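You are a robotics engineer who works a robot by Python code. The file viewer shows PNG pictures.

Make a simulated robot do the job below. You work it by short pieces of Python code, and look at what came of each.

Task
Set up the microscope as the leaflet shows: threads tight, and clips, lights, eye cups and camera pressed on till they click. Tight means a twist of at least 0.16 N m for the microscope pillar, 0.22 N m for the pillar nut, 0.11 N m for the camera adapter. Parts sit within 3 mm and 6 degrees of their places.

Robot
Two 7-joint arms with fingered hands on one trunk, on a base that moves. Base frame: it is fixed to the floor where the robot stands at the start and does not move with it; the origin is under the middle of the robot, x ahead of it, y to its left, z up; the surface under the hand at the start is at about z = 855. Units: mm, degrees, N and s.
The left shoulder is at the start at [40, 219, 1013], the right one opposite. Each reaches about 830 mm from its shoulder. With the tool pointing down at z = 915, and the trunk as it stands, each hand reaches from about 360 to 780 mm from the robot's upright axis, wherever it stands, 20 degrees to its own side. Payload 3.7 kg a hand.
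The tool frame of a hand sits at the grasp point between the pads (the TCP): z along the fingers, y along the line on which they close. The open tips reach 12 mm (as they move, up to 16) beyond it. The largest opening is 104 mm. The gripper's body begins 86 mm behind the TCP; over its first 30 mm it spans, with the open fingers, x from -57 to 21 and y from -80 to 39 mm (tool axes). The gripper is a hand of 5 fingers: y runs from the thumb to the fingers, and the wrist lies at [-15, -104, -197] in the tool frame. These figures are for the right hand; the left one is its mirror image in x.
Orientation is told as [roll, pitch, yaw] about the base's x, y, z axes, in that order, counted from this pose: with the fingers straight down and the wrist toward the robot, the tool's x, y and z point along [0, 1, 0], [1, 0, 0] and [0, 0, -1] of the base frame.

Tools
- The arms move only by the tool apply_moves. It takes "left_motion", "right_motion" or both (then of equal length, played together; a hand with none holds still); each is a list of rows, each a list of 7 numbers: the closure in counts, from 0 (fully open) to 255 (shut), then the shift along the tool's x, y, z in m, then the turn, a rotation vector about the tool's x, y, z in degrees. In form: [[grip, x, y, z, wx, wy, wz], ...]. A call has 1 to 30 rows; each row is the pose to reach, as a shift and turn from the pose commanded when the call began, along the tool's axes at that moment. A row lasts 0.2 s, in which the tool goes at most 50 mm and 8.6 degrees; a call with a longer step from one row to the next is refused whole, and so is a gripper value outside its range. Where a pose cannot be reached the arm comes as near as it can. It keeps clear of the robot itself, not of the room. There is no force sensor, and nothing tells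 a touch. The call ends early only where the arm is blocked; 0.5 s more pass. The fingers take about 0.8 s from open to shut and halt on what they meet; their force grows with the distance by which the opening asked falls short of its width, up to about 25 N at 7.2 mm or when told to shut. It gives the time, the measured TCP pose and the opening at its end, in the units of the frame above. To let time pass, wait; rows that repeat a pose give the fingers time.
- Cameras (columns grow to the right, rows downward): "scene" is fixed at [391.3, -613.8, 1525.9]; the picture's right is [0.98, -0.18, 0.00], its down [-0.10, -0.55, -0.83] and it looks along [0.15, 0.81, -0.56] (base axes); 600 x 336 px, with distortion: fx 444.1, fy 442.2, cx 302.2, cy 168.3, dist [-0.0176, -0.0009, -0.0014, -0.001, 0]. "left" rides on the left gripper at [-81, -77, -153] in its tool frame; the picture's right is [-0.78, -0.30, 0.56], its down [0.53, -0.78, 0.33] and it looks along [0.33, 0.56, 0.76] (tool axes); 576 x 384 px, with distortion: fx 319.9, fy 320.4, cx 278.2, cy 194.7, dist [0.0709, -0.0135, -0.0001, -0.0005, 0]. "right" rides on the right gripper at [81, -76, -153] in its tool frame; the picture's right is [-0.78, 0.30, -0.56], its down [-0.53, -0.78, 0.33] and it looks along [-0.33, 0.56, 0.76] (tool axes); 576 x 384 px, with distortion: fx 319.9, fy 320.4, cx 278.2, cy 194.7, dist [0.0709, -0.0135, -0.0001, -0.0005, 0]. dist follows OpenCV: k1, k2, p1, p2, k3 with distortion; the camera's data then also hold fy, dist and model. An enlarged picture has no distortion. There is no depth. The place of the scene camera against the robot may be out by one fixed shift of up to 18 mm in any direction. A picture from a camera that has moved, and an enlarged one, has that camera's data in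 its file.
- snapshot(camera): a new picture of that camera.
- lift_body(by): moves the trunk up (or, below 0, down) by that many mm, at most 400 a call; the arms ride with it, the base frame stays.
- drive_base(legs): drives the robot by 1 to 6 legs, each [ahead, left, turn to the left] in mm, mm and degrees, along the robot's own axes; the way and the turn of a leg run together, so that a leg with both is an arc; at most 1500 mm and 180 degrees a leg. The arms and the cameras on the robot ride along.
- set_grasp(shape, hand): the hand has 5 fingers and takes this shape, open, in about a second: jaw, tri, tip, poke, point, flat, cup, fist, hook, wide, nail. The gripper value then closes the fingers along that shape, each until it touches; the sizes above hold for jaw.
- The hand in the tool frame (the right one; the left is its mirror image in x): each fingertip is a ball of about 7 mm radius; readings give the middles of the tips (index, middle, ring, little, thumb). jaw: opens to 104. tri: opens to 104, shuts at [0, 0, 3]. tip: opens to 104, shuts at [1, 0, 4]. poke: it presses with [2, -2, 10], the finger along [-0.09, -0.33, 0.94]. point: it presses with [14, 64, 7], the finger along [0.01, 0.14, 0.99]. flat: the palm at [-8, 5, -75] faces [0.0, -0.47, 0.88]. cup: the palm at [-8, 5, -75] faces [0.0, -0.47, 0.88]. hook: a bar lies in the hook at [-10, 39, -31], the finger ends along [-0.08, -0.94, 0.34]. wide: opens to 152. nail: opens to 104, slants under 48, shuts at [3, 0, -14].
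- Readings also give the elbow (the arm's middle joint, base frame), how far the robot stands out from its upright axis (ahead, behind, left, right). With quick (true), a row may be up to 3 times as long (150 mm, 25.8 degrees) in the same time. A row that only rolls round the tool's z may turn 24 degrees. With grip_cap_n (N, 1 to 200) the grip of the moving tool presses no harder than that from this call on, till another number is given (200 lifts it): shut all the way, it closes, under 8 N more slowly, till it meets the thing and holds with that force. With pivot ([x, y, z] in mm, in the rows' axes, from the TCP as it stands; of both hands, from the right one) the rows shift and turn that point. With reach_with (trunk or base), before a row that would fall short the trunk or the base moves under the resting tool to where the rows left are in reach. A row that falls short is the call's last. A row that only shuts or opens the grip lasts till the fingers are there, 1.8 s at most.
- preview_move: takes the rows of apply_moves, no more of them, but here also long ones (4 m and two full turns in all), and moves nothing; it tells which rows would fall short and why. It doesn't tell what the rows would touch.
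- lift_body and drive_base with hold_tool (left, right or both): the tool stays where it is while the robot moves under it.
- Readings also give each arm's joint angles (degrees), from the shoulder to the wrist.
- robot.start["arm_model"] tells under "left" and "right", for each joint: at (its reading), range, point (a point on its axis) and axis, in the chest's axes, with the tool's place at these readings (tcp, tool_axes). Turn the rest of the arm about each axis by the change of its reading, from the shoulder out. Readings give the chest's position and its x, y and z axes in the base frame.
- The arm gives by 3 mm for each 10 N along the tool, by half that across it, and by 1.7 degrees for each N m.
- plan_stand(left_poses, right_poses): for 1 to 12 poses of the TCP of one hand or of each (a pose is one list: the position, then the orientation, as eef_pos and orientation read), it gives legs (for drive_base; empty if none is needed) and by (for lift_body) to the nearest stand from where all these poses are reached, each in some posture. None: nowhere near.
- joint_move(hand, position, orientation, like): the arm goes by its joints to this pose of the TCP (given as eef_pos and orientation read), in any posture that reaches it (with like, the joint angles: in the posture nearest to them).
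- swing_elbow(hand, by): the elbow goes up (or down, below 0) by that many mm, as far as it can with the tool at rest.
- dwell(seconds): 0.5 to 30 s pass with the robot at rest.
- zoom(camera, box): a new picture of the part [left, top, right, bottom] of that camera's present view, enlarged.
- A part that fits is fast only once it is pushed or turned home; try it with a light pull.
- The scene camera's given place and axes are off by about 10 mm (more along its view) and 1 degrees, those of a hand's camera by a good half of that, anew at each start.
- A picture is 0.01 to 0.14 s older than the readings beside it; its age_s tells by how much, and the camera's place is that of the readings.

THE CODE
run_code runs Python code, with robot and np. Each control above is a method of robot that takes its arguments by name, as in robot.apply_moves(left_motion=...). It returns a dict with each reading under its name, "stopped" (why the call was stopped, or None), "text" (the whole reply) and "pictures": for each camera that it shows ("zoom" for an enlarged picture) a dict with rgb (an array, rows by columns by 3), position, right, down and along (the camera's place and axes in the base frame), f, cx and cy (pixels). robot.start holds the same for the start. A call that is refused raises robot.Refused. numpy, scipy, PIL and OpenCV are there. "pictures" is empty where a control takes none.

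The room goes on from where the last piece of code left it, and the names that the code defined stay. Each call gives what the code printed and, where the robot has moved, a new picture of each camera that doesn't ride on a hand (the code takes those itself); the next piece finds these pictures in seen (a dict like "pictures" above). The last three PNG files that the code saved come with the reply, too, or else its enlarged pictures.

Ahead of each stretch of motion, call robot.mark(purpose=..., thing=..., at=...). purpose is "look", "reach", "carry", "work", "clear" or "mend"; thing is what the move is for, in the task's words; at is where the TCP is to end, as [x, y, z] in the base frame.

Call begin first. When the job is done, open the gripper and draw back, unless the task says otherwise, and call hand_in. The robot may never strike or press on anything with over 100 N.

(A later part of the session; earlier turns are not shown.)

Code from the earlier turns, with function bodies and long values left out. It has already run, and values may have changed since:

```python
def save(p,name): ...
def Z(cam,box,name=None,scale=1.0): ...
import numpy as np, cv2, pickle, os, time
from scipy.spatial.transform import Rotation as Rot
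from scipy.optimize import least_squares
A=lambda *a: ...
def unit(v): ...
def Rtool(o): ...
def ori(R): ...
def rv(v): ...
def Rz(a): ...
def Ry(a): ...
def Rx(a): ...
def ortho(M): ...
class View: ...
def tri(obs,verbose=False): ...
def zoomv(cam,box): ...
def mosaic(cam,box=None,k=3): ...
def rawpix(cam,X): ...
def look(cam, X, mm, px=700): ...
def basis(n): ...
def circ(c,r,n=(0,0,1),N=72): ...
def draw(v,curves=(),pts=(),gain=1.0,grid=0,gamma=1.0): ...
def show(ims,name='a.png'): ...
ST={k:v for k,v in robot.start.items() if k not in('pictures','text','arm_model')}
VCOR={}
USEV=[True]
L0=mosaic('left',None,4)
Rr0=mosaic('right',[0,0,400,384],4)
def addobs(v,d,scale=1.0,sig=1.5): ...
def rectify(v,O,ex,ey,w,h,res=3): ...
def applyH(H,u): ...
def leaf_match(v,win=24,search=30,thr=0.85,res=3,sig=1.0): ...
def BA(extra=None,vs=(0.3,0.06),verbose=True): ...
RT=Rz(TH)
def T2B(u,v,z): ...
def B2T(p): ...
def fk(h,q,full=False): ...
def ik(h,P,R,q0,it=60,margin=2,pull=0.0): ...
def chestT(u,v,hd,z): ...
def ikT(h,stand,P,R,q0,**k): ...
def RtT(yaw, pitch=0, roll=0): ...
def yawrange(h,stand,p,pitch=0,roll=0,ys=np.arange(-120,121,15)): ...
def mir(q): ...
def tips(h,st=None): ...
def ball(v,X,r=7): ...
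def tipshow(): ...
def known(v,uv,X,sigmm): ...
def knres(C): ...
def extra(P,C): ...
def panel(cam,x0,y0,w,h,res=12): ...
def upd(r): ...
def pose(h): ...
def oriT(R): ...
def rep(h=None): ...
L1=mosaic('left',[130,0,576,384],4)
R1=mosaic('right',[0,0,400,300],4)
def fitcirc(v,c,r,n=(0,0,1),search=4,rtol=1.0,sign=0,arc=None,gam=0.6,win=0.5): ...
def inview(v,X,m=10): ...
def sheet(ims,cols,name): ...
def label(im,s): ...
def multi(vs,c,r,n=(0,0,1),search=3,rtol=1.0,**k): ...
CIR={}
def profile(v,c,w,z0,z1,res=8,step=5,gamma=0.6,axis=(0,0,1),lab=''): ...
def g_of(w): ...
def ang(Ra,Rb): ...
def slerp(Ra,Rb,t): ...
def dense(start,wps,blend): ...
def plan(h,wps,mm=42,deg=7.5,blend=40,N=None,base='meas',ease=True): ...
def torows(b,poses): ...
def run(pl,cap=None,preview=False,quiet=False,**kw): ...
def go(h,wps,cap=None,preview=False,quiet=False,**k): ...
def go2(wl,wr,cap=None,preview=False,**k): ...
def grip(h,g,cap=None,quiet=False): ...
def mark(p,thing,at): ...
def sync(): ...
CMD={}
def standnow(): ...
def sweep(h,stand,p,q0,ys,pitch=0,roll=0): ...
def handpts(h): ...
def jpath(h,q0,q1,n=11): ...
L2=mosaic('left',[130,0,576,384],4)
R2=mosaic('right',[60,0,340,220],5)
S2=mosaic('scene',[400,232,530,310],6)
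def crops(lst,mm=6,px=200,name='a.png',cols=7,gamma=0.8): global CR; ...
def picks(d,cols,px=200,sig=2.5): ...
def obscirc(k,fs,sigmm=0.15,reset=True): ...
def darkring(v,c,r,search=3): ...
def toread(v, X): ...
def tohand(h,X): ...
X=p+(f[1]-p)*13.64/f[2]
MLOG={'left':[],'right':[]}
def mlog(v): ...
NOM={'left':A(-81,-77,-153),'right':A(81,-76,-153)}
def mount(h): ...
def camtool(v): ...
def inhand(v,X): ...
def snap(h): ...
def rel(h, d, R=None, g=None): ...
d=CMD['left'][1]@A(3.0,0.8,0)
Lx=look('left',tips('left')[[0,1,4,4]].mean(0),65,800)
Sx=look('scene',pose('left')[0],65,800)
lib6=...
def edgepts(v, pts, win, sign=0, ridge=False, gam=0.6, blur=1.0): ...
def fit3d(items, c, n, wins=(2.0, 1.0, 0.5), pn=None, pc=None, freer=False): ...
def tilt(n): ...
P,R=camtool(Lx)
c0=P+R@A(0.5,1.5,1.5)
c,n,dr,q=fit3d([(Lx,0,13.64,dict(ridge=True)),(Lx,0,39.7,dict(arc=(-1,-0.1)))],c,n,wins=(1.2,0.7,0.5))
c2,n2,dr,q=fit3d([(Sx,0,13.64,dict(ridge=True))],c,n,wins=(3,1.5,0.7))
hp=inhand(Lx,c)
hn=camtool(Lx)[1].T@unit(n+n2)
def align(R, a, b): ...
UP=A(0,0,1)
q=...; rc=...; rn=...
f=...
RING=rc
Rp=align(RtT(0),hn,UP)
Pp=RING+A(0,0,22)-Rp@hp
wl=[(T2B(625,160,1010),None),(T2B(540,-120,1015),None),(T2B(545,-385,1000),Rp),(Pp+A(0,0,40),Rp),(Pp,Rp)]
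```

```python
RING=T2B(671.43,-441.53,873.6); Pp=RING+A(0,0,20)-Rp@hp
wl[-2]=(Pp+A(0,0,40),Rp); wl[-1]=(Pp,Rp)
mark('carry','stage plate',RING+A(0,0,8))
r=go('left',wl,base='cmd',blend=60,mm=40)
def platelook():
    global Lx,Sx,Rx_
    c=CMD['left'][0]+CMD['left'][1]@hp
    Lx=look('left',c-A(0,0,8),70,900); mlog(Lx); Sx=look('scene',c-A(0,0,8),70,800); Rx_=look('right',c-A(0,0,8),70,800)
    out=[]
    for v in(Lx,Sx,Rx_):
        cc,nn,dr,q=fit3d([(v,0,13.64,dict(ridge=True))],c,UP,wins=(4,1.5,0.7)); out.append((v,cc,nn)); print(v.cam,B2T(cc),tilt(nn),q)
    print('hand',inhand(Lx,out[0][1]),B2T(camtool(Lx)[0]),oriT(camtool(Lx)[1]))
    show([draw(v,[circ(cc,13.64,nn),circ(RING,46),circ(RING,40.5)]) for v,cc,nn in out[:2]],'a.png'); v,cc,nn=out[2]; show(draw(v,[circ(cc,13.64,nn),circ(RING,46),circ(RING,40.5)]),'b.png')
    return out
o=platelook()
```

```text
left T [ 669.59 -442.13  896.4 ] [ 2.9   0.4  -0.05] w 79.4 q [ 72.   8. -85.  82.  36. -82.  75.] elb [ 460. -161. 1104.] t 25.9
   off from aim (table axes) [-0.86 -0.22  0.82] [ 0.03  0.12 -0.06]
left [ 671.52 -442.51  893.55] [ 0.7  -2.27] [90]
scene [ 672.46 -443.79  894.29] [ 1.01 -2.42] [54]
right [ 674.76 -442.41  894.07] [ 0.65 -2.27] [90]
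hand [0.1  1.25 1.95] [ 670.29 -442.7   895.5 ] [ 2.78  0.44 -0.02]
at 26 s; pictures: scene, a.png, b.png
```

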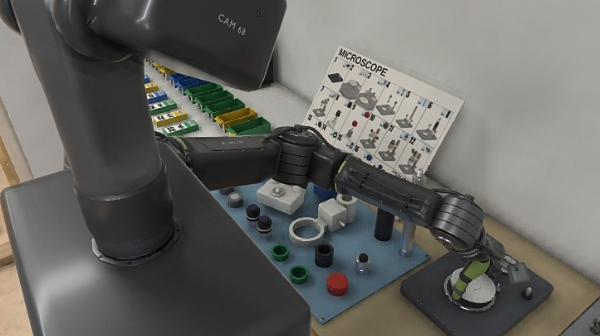

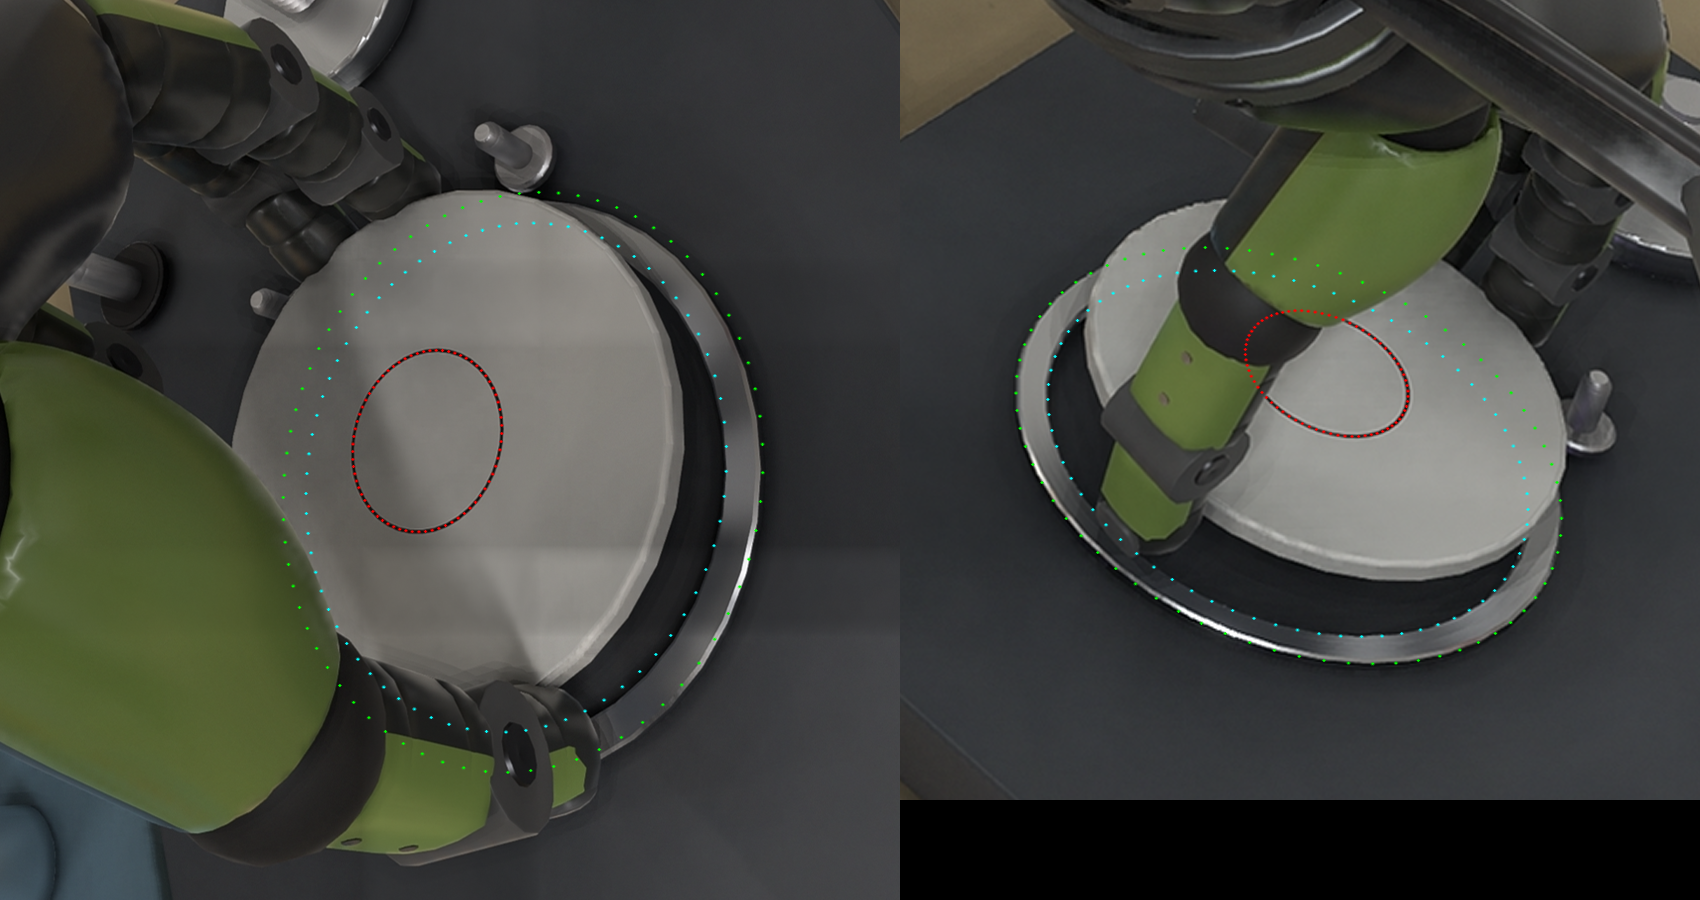

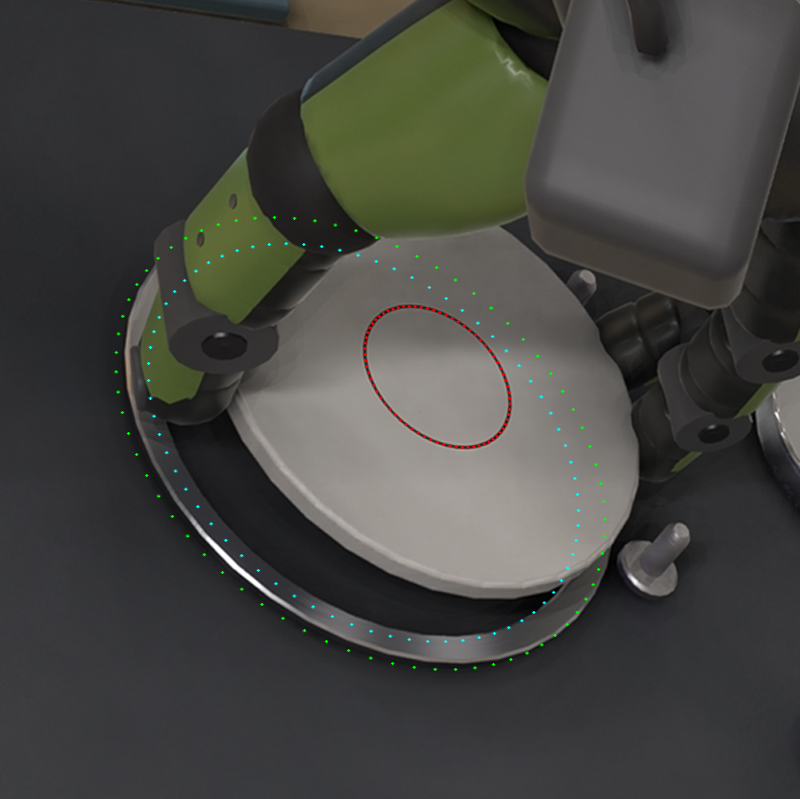

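```python
lib7=r'''
def register(v,circs,points=(),wins=(2.0,1.0,0.5),sp=0.8,sr=0.15,verbose=True):
    # fit this picture's own small pose error on things whose place is known
    if v.cam=='scene': return
    e=VCOR.get(v.key,np.zeros(6)).copy()
    for win in wins:
        VCOR[v.key]=e; E=[]
        for it in circs:
            c,r,n=it[:3]; o=dict(it[3]) if len(it)>3 else {}; arc=o.pop('arc',None); pts=circ(c,r,n,90)
            ee,nn,ok,sc=edgepts(v,pts,win,**o)
            if arc is not None:
                w=v.pose()[0]-c; w=unit(w-unit(n)*(w@unit(n))); dd=(pts-c)@w/r; ok&=(dd>arc[0])&(dd<arc[1])
            E.append((pts[ok],ee[ok],nn[ok],sc))
        npri=6+2*len(points)
        def res(x):
            VCOR[v.key]=x
            out=[((v.proj(p)-ee)*nn).sum(1)/sc for p,ee,nn,sc in E]
            for w,uv,X in points: out.append((w.proj(X)-A(uv))/(w.f/np.linalg.norm(X-w.pose()[0]))*3)
            return np.concatenate(out+[x/A([sp]*3+[sr]*3)*0.3])
        def loss(z):
            r=np.array([np.log1p(z),1/(1+z),-1/(1+z)**2]); r[0,-npri:]=z[-npri:]; r[1,-npri:]=1; r[2,-npri:]=0; return r
        o=least_squares(res,e,loss=loss,f_scale=max(0.1,win/6)); e=o.x
    VCOR[v.key]=e; k=np.cumsum([0]+[len(x[0]) for x in E])
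    if verbose: print(' reg',v.cam,e,[int((np.abs(o.fun[k[i]:k[i+1]])<0.2).sum()) for i in range(len(E))],o.fun[k[-1]:-6]/3)
def truetool(v):
    # tool pose after the picture's own correction
    P,R=camtool(v); USEV[0]=False; p0,R0_=v.pose(); USEV[0]=True; p1,R1_=v.pose(); Q=R1_@R0_.T
    return p1+Q@(P-p0),Q@R
'''
open('lib7.py','w').write(lib7); exec(lib7)
RC=[(RING,40.5,UP,dict(sign=1)),(RING,46,UP,dict(sign=-1))]
def platefit():
    for v in(Lx,Rx_): register(v,RC)
    c=CMD['left'][0]+CMD['left'][1]@hp
    c,n,dr,q=fit3d([(Lx,0,13.64,dict(ridge=True))],c,UP,wins=(3,1.5,0.7)); print('own',B2T(c-RING),tilt(n))
    c,n,dr,q=fit3d([(v,0,13.64,dict(ridge=True)) for v in(Lx,Sx,Rx_)],c,n,wins=(1.5,0.7)); print('all',B2T(c-RING),tilt(n),q,'hand',inhand(Lx,c))
    return c,n
c,n=platefit()
print(B2T(truetool(Lx)[0]),B2T(CMD['left'][0]))
```

```text
reg left [ 0.21 -1.07  0.11  0.13  0.03 -0.01] [27, 39] []
 reg right [-0.46  0.39  0.08 -0.08 -0.13 -0.04] [34, 50] []
own [ 1.26 -1.99 20.08] [ 0.59 -2.2 ]
all [ 1.04 -2.28 20.57] [ 0.94 -1.93] [90, 54, 90] hand [-0.17  1.01  1.43]
[ 671.46 -443.7   895.62] [ 670.45 -441.91  895.58]
at 26 s; pictures: none, as the robot has not moved
```

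```python
Pt,Rt=truetool(Lx); hp=Rt.T@(c-Pt); hn=Rt.T@n; print(hp,hn)
def aim(h,v,Pd,Rd):
    # command that brings the true tool (as seen in v) to (Pd,Rd)
    Pt,Rt=truetool(v); Pc,Rc=CMD[h]; return Pc+(Pd-Pt),Rd@Rt.T@Rc
nd=RT@A(0,np.sin(np.radians(12)),np.cos(np.radians(12)))
Rd=align(RtT(0),hn,nd)
tp=np.array(ST['left_fingertips'])[[0,1,4]]
Pd=RING+RT@A(0,0.2,0)-Rd@hp; Pd[2]=RING[2]+1.0+7-(tp@Rd.T)[:,2].min()
cd=Pd+Rd@hp; low=cd-4*nd+40*np.cross(nd,RT@A(1,0,0))
print(B2T(cd-RING),B2T(low-RING),oriT(Rd))
Pc,Rc=aim('left',Lx,Pd,Rd)
r=go('left',[(Pc+A(0,0,7),Rc),(Pc,Rc)],base='cmd',mm=8,deg=5,blend=3)
def platelook():
    global Lx,Sx,Rx_
    c=CMD['left'][0]+CMD['left'][1]@hp
    Lx=look('left',c,60,900); mlog(Lx); Sx=look('scene',c,60,800); Rx_=look('right',c,60,800)
def platefit(n0):
    for v in(Lx,Rx_): register(v,RC)
    c=CMD['left'][0]+CMD['left'][1]@hp
    c,n,dr,q=fit3d([(Lx,0,13.64,dict(ridge=True))],c,n0,wins=(3,1.5,0.7)); print('own',B2T(c-RING),tilt(n))
    c,n,dr,q=fit3d([(v,0,13.64,dict(ridge=True)) for v in(Lx,Sx,Rx_)],c,n,wins=(1.5,0.7)); print('all',B2T(c-RING),tilt(n),q,'hand',inhand(Lx,c))
    ims=[draw(v,[circ(c,13.64,n),circ(RING,46),circ(RING,40.5)]) for v in(Lx,Sx,Rx_)]; show(ims[:2],'a.png'); show(ims[2],'b.png')
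    return c,n
platelook(); c,n=platefit(nd)
```

```text
[-0.17  1.01  1.43] [ 0.01  0.01 -1.  ]
[-0.    0.2  10.53] [-0.   38.49 -1.7 ] [-11.23  -0.57   0.18]
left T [ 669.88 -439.62  887.3 ] [-11.1   -0.7    0.45] w 81.1 q [ 66.  16. -81.  88.  34. -71.  80.] elb [ 445. -118. 1077.] t 27.4
   off from aim (table axes) [ 0.49 -0.52  1.84] [-0.04 -0.09  0.14]
 reg left [-0.01 -1.4   1.09  0.17  0.05 -0.02] [22, 33] []
 reg right [-0.41  0.35 -0.07 -0.08 -0.12 -0.05] [28, 51] []
own [ 1.88  0.6  10.73] [-1.01 11.29]
all [ 1.5   0.28 11.58] [-0.74 11.49] [90, 90, 90] hand [-0.54  0.91  1.66]
at 27 s; pictures: scene, a.png, b.png
```

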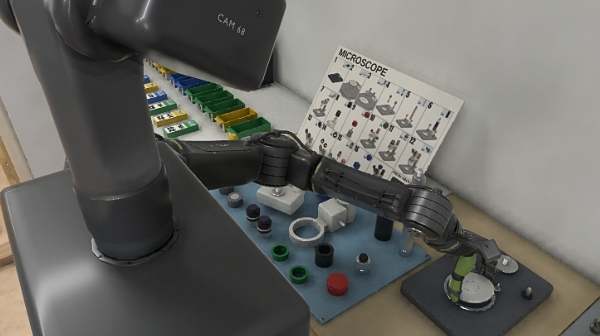

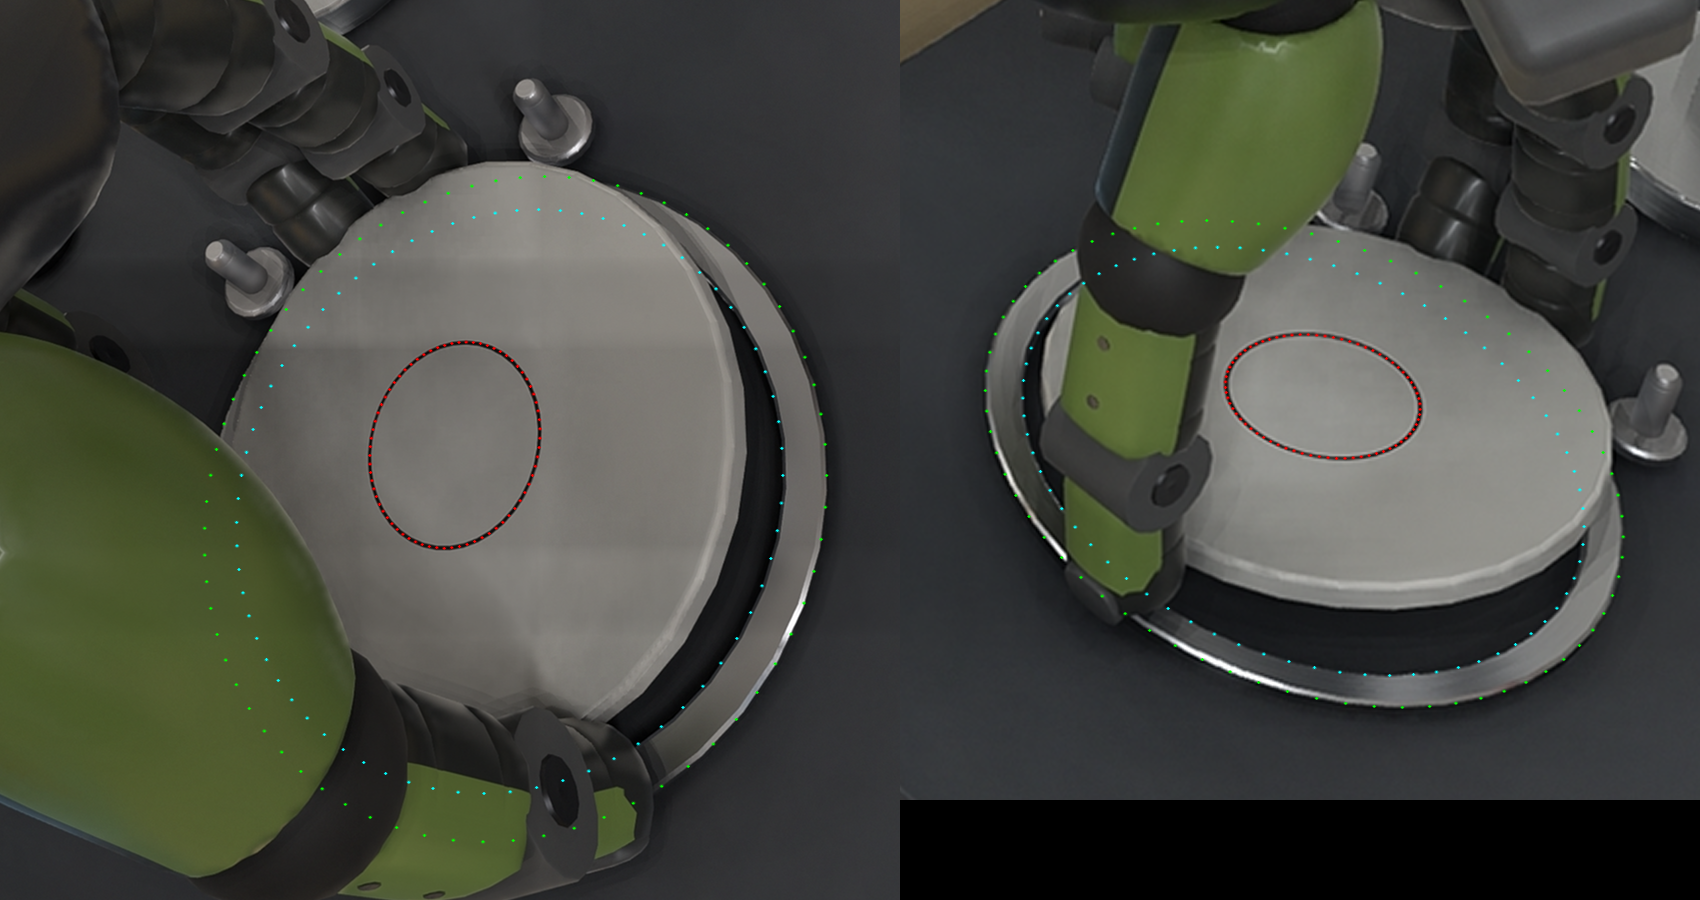

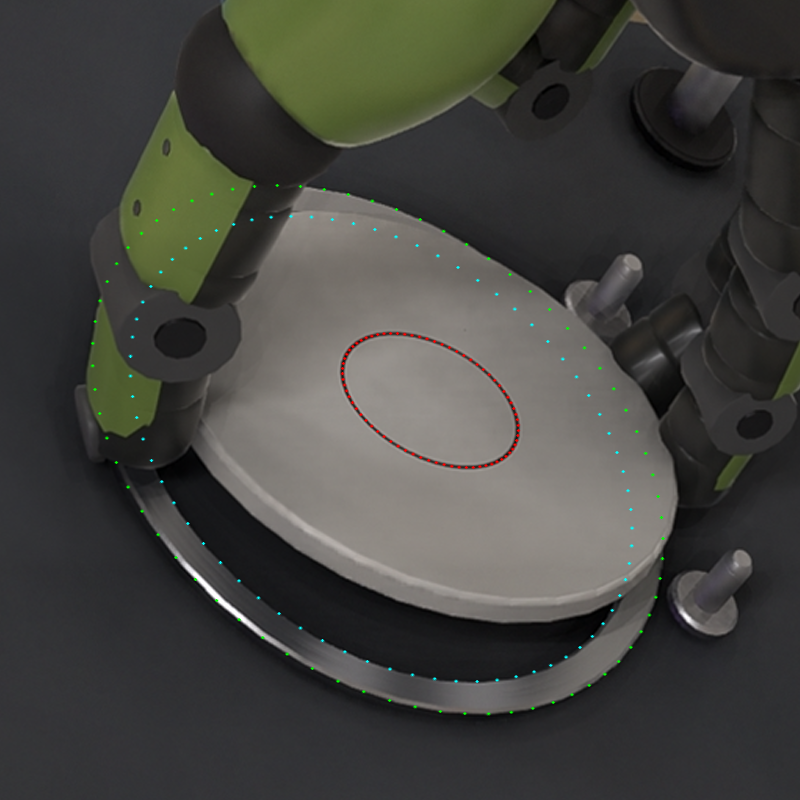

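```python
r=go('left',[rel('left',RT@A(-1.55,1.4,-1.5))],base='cmd')
platelook(); c,n=platefit(nd)
low=c-4*n+40*unit(np.cross(n,RT@A(1,0,0))); print(B2T(low-RING))
```

```text
left T [ 669.82 -439.26  886.8 ] [-11.1   -0.7    0.45] w 81.4 q [ 66.  16. -81.  89.  33. -71.  80.] elb [ 447. -117. 1081.] t 27.9
   off from aim (table axes) [ 1.98 -1.56  2.84] [-0.04 -0.09  0.14]
 reg left [-0.07 -0.39 -0.19  0.04 -0.01  0.  ] [7, 9] []
 reg right [-0.45  0.26  0.02 -0.09 -0.12 -0.07] [26, 49] []
own [-1.5   1.07 10.53] [-1.   10.98]
all [-2.44  0.37 12.71] [-0.25 11.95] [79, 12, 6] hand [-1.25  0.62  0.52]
[-2.43 38.68  0.51]
at 28 s; pictures: scene, a.png, b.png
```

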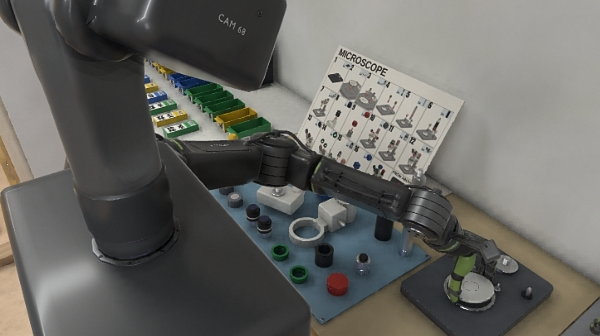

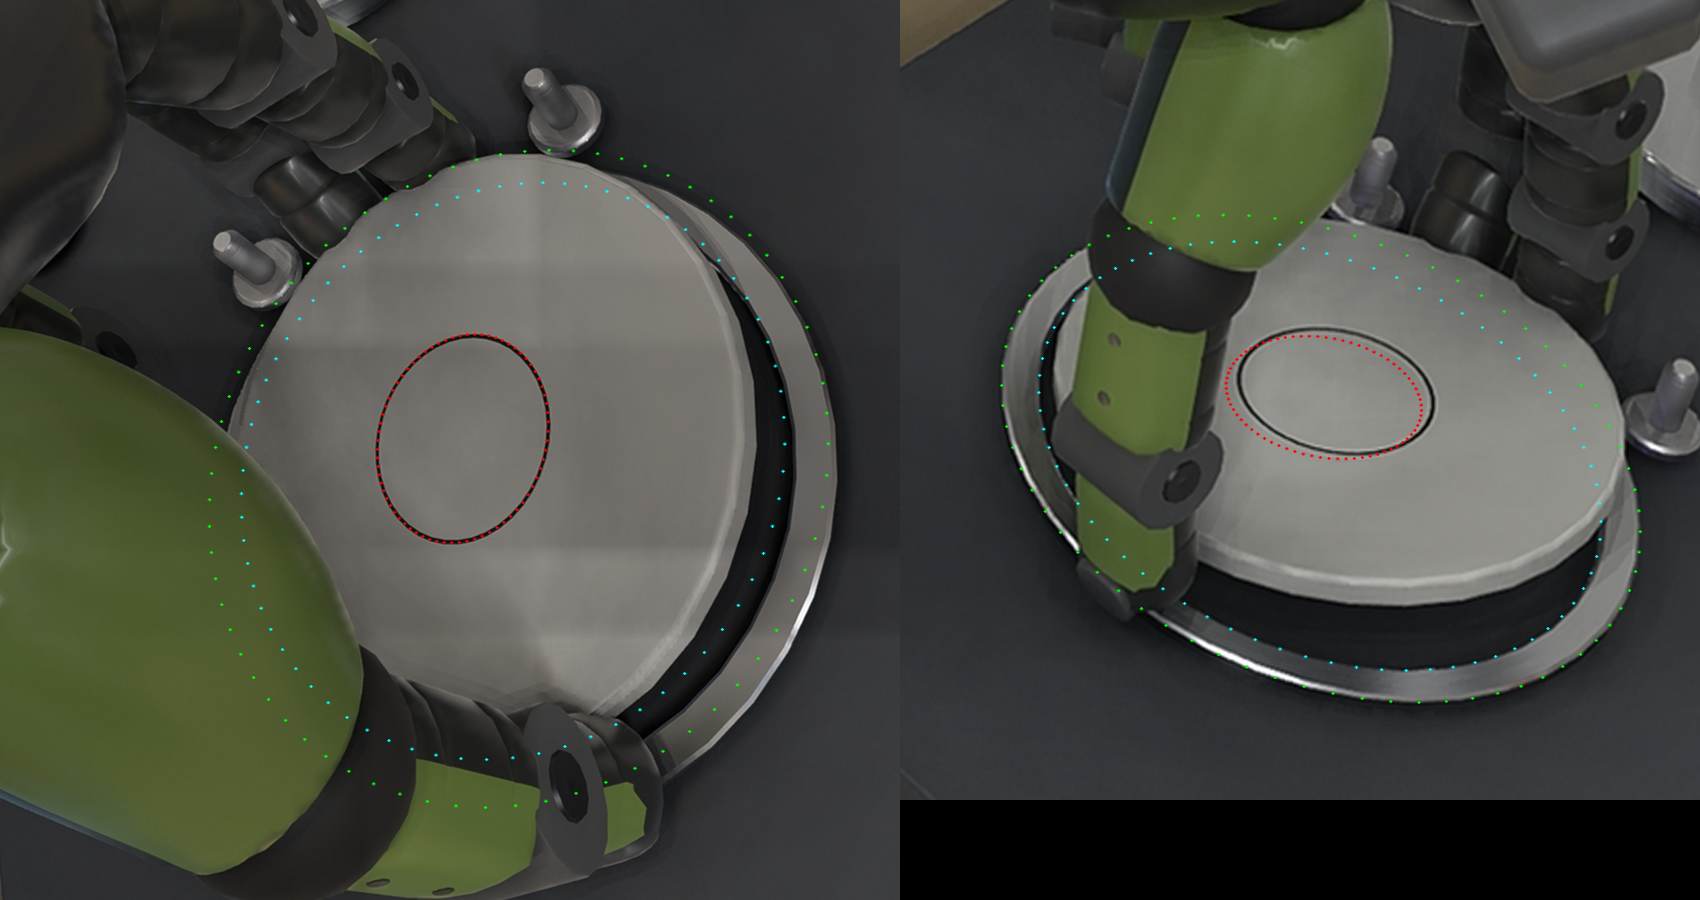

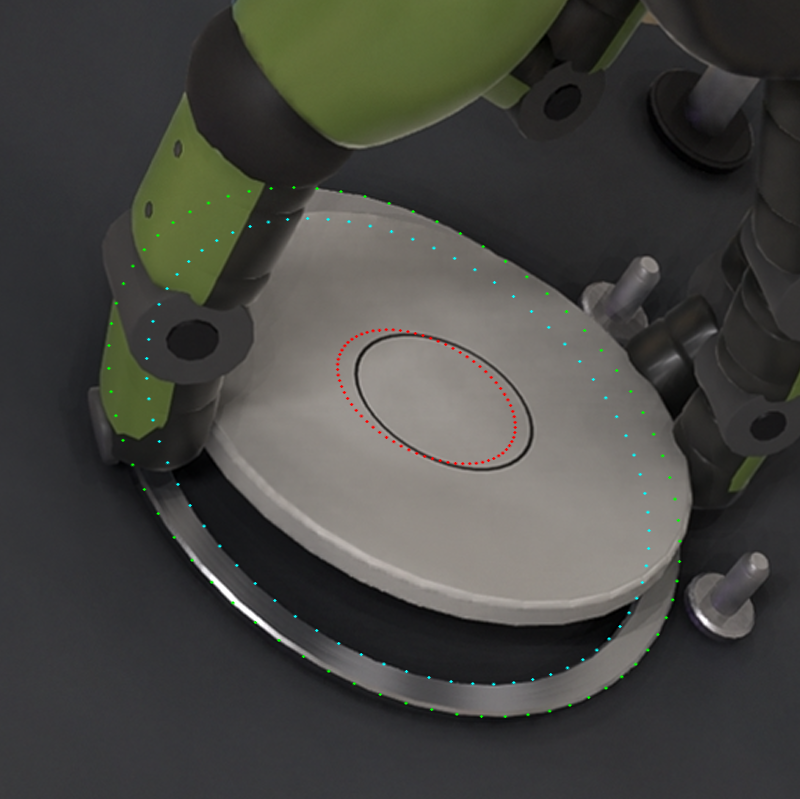

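```python
lib8=r'''
def coarse(v,circs,rng=4.5):
    g=cv2.GaussianBlur(((v.img/255.)**0.6).astype('f4'),(0,0),2.0); gx=cv2.Sobel(g,cv2.CV_32F,1,0); gy=cv2.Sobel(g,cv2.CV_32F,0,1)
    sc=v.f/np.linalg.norm(circs[0][0]-v.pose()[0]); ss=np.arange(-rng,rng+.01,0.2)*sc; dx,dy=[q.ravel() for q in np.meshgrid(ss,ss)]; tot=0
    for it in circs:
        o=it[3] if len(it)>3 else {}; pts=circ(it[0],it[1],it[2],60); u=v.proj(pts); t=np.roll(u,-1,0)-np.roll(u,1,0); nn=np.c_[t[:,1],-t[:,0]]; nn/=np.linalg.norm(nn,axis=1,keepdims=True)
        if ((u-u.mean(0))*nn).sum()<0: nn=-nn
        if 'arc' in o:
            n=unit(it[2]); w=v.pose()[0]-it[0]; w=unit(w-n*(w@n)); dd=(pts-it[0])@w/it[1]; k=(dd>o['arc'][0])&(dd<o['arc'][1]); u=u[k]; nn=nn[k]
        X=(dx[:,None]+u[:,0]).astype('f4'); Y=(dy[:,None]+u[:,1]).astype('f4')
        D=cv2.remap(gx,X,Y,cv2.INTER_LINEAR)*nn[:,0,None]+cv2.remap(gy,X,Y,cv2.INTER_LINEAR)*nn[:,1,None]
        s=o.get('sign',0); m=np.maximum(0,s*D.mean(-1)) if s else np.linalg.norm(D,axis=-1)/1.73
        tot=tot+np.sqrt(m).sum(1)
    i=np.argmax(tot); return A(dx[i],dy[i]),sc
def reg(v,circs,rng=4.5,**k):
    if v.cam=='scene': return
    VCOR.pop(v.key,None); d,sc=coarse(v,circs,rng)
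    c=(circs[0][0]-v.pose()[0])@v.pose()[1]; VCOR[v.key]=np.r_[-d*c[2]/v.f,0,0,0,0]
    register(v,circs,wins=(1.2,0.7,0.5),sp=1.0,sr=0.12,**k)
'''
open('lib8.py','w').write(lib8); exec(lib8)
def platefit(n0):
    for v in(Lx,Rx_): reg(v,RC)
    P,R=truetool(Lx); c=P+R@hp
    c,n,dr,q=fit3d([(Lx,0,13.64,dict(ridge=True))],c,n0,wins=(3,1.5,0.7)); print('own',B2T(c-RING),tilt(n))
    c2,n2,dr,q=fit3d([(v,0,13.64,dict(ridge=True)) for v in(Sx,Rx_)],c,n,wins=(2,1.5,0.7)); print('others',B2T(c2-RING),tilt(n2),q)
    c,n,dr,q=fit3d([(v,0,13.64,dict(ridge=True)) for v in(Lx,Sx,Rx_)],c,n,wins=(1.5,0.7)); print('all',B2T(c-RING),tilt(n),q,'hand',inhand(Lx,c))
    ims=[draw(v,[circ(c,13.64,n),circ(RING,46),circ(RING,40.5)]) for v in(Lx,Sx,Rx_)]; show(ims[:2],'a.png'); show(ims[2],'b.png')
    return c,n
c,n=platefit(nd); low=c-4*n+40*unit(np.cross(n,RT@A(1,0,0))); print(B2T(low-RING),B2T(truetool(Lx)[0]),B2T(CMD['left'][0]))
```

```text
reg left [-0.82 -2.73  0.9   0.15 -0.03 -0.  ] [27, 30] []
 reg right [-0.78  0.42  0.14 -0.07 -0.09 -0.05] [27, 49] []
own [ 1.48  0.77 11.13] [-1.1  11.01]
others [ 1.34  0.67 11.19] [-0.85 11.11] [90, 90]
all [ 1.5   0.77 11.02] [-0.91 11.07] [90, 90, 90] hand [-0.12  1.56  2.63]
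[ 1.56 39.26 -0.59] [ 671.33 -440.14  887.15] [ 667.84 -437.7   883.96]
at 28 s; pictures: a.png, b.png
```

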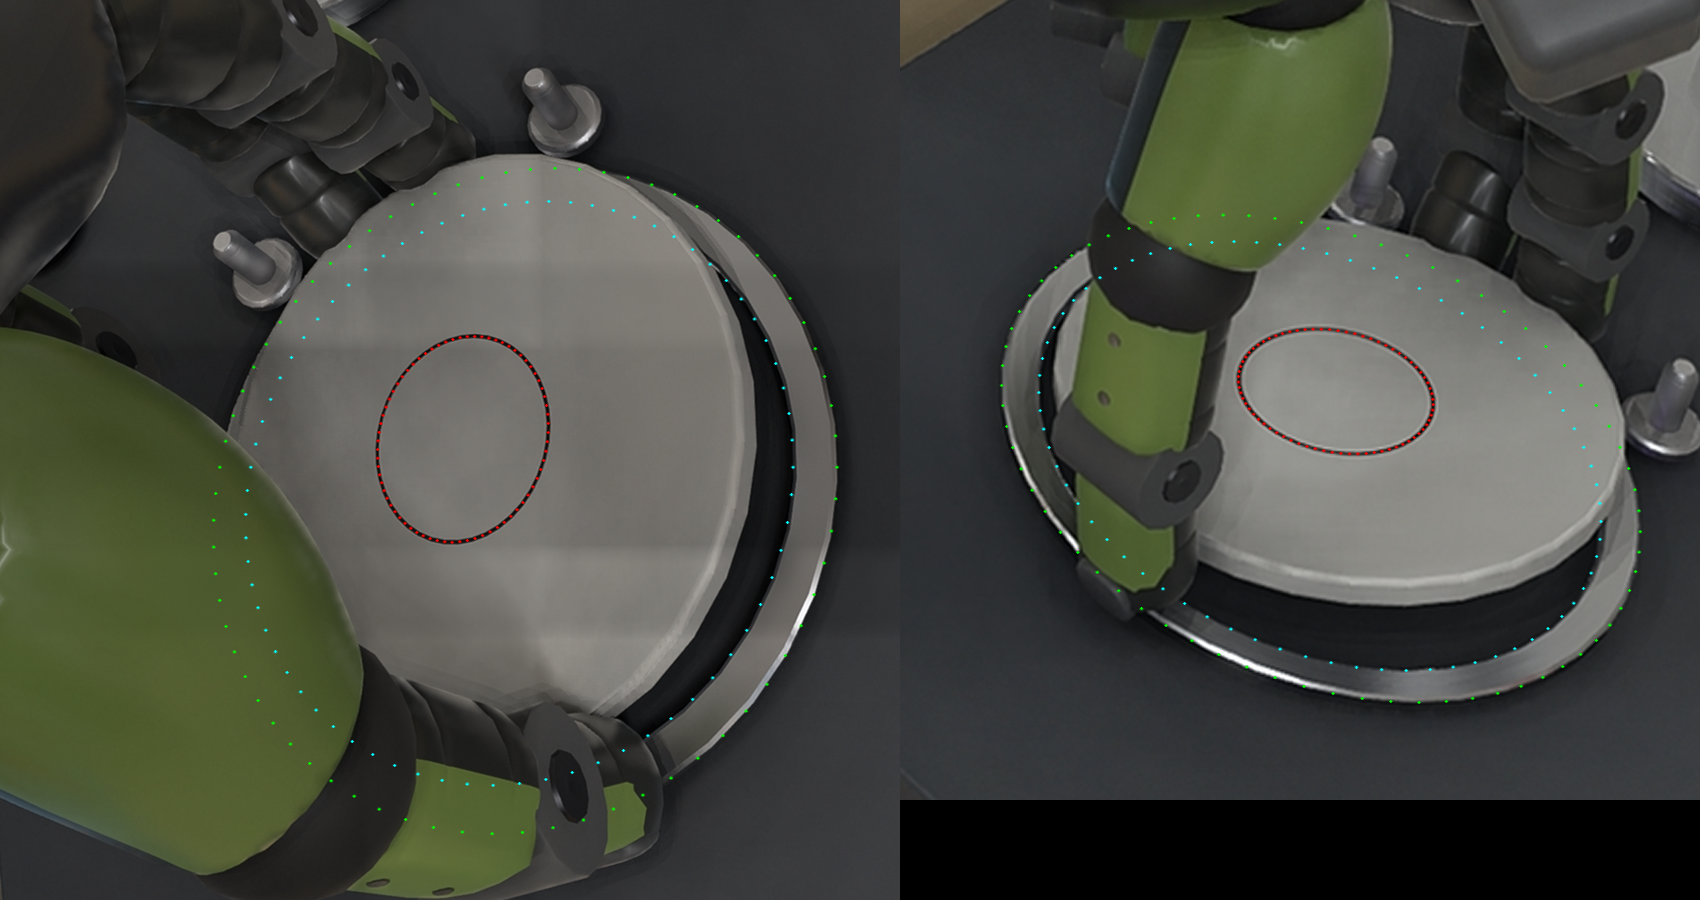

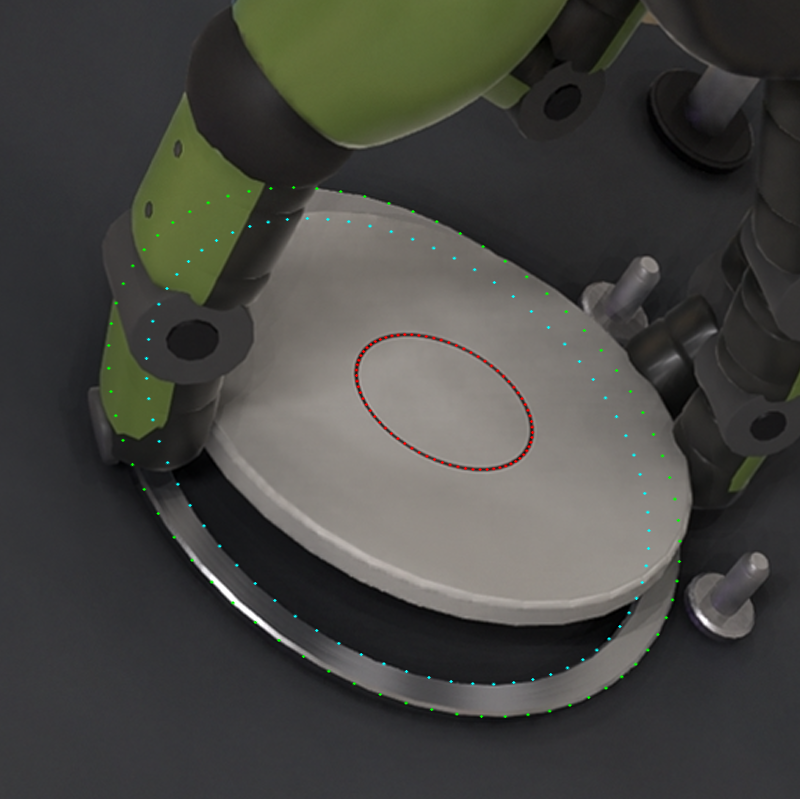

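```python
r=go('left',[rel('left',RT@A(0.8,0.2,3.2))],base='cmd')
platelook(); c,n=platefit(nd); low=c-4*n+40*unit(np.cross(n,RT@A(1,0,0))); print(B2T(low-RING),B2T(truetool(Lx)[0]),B2T(CMD['left'][0]))
```

```text
left T [ 670.38 -436.87  887.7 ] [-11.1   -0.5    0.35] w 81.4 q [ 66.  16. -81.  89.  34. -71.  80.] elb [ 445. -114. 1075.] t 28.5
   off from aim (table axes) [1.74 0.63 0.54] [-0.04  0.11  0.04]
 reg left [-0.12 -0.89  0.4   0.05  0.02 -0.01] [23, 30] []
 reg right [-0.82  0.45  0.06 -0.05 -0.08 -0.05] [30, 48] []
own [ 1.18  2.07 11.29] [-0.81 10.99]
others [ 0.81  1.86 11.98] [-0.75 11.22] [90, 90]
all [ 0.89  1.9  11.9 ] [-0.68 11.21] [90, 90, 90] hand [-0.69  1.24  1.98]
[ 0.93 40.36  0.2 ] [ 671.05 -438.58  887.3 ] [ 668.64 -437.5   887.16]
at 28 s; pictures: scene, a.png, b.png
```

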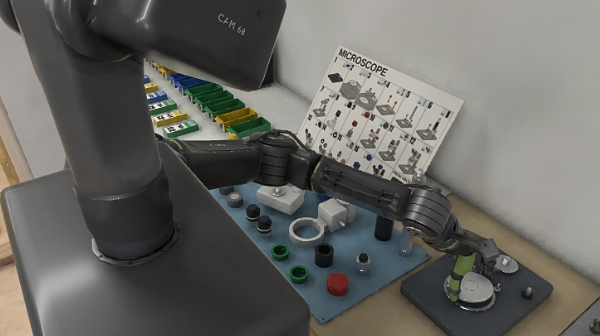

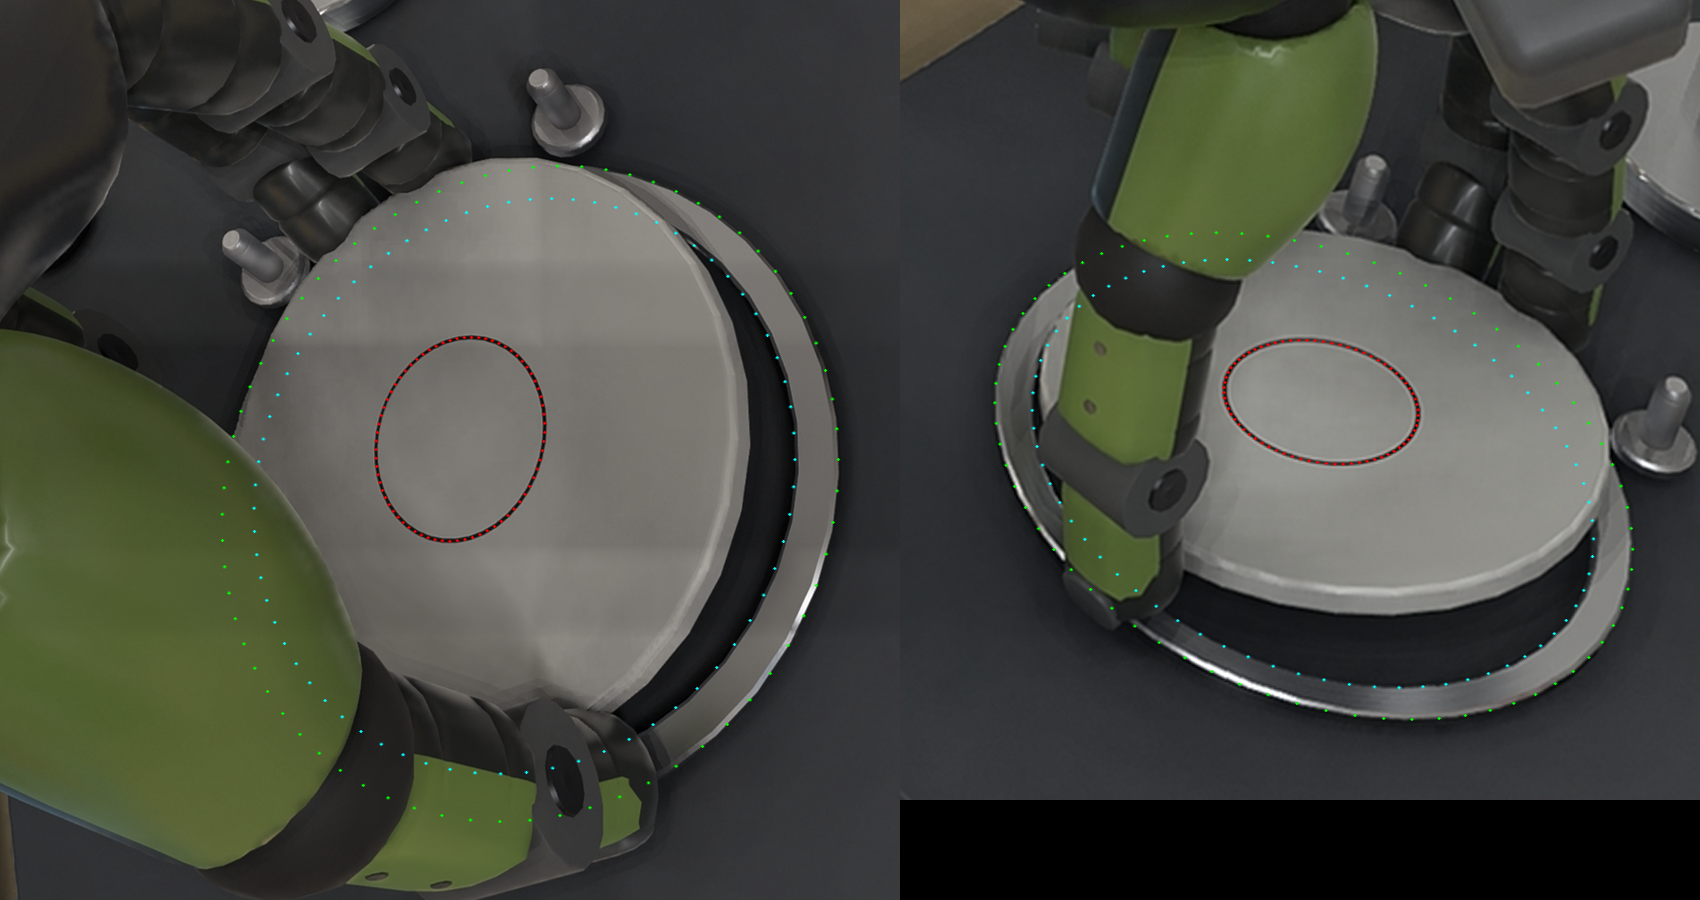

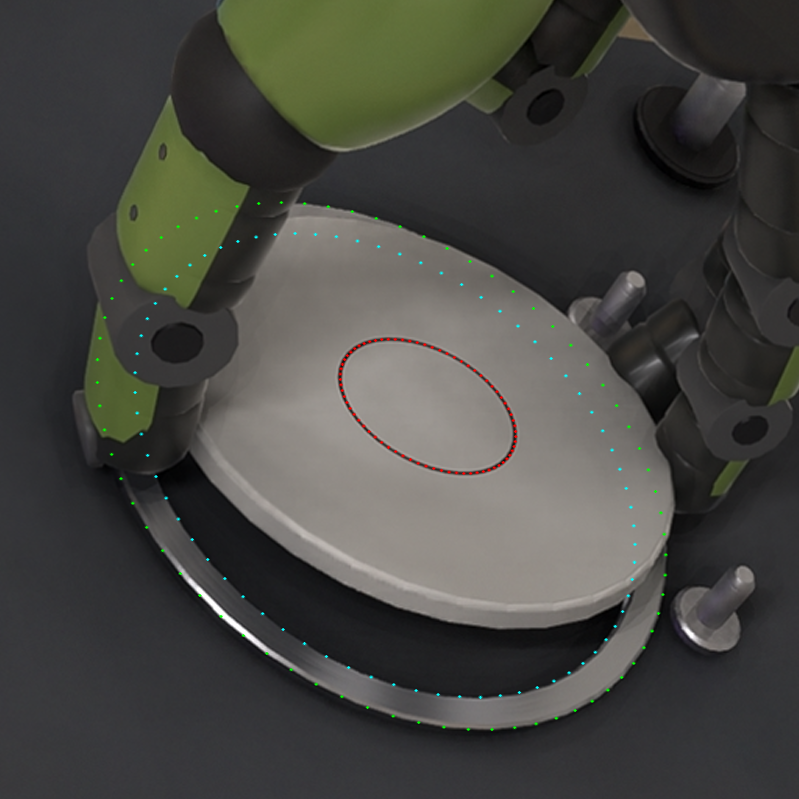

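```python
r=go('left',[rel('left',RT@A(-1.0,-0.8,-0.3))],base='cmd',quiet=True)
platelook(); c,n=platefit(nd); low=c-4*n+40*unit(np.cross(n,RT@A(1,0,0))); t=B2T(low-RING); print(t,B2T(truetool(Lx)[0]),B2T(CMD['left'][0]))
if abs(t[0])<0.5 and 39.0<t[1]<40.3:
    mark('clear','stage plate',CMD['left'][0])
    r=grip('left',g_of(90))
    Sx=look('scene',RING,60,800); Rx_=look('right',RING,60,800); Lx=look('left',RING,60,800)
    for v in(Lx,Rx_): reg(v,RC[1:])
    c,n,dr,q=fit3d([(v,0,13.64,dict(ridge=True)) for v in(Lx,Sx,Rx_)],RING+A(0,0,2),UP,wins=(3,1.5,0.7)); print('seated',B2T(c-RING),tilt(n),q)
    show([Lx,Sx],'a.png'); show(Rx_,'b.png')
```

```text
reg left [ 0.82 -2.46  0.64  0.12  0.05 -0.01] [25, 29] []
 reg right [-0.75  0.48 -0.07 -0.05 -0.09 -0.04] [26, 47] []
own [ 0.57  1.94 12.31] [-0.81 10.21]
others [ 0.4   1.77 12.25] [-0.66 10.4 ] [90, 90]
all [ 0.71  1.99 11.9 ] [-0.72 10.3 ] [90, 90, 90] hand [0.16 1.63 2.93]
[ 0.76 40.63  0.81] [ 670.47 -439.14  888.39] [ 667.64 -438.3   886.86]
at 29 s; pictures: scene, a.png, b.png
```

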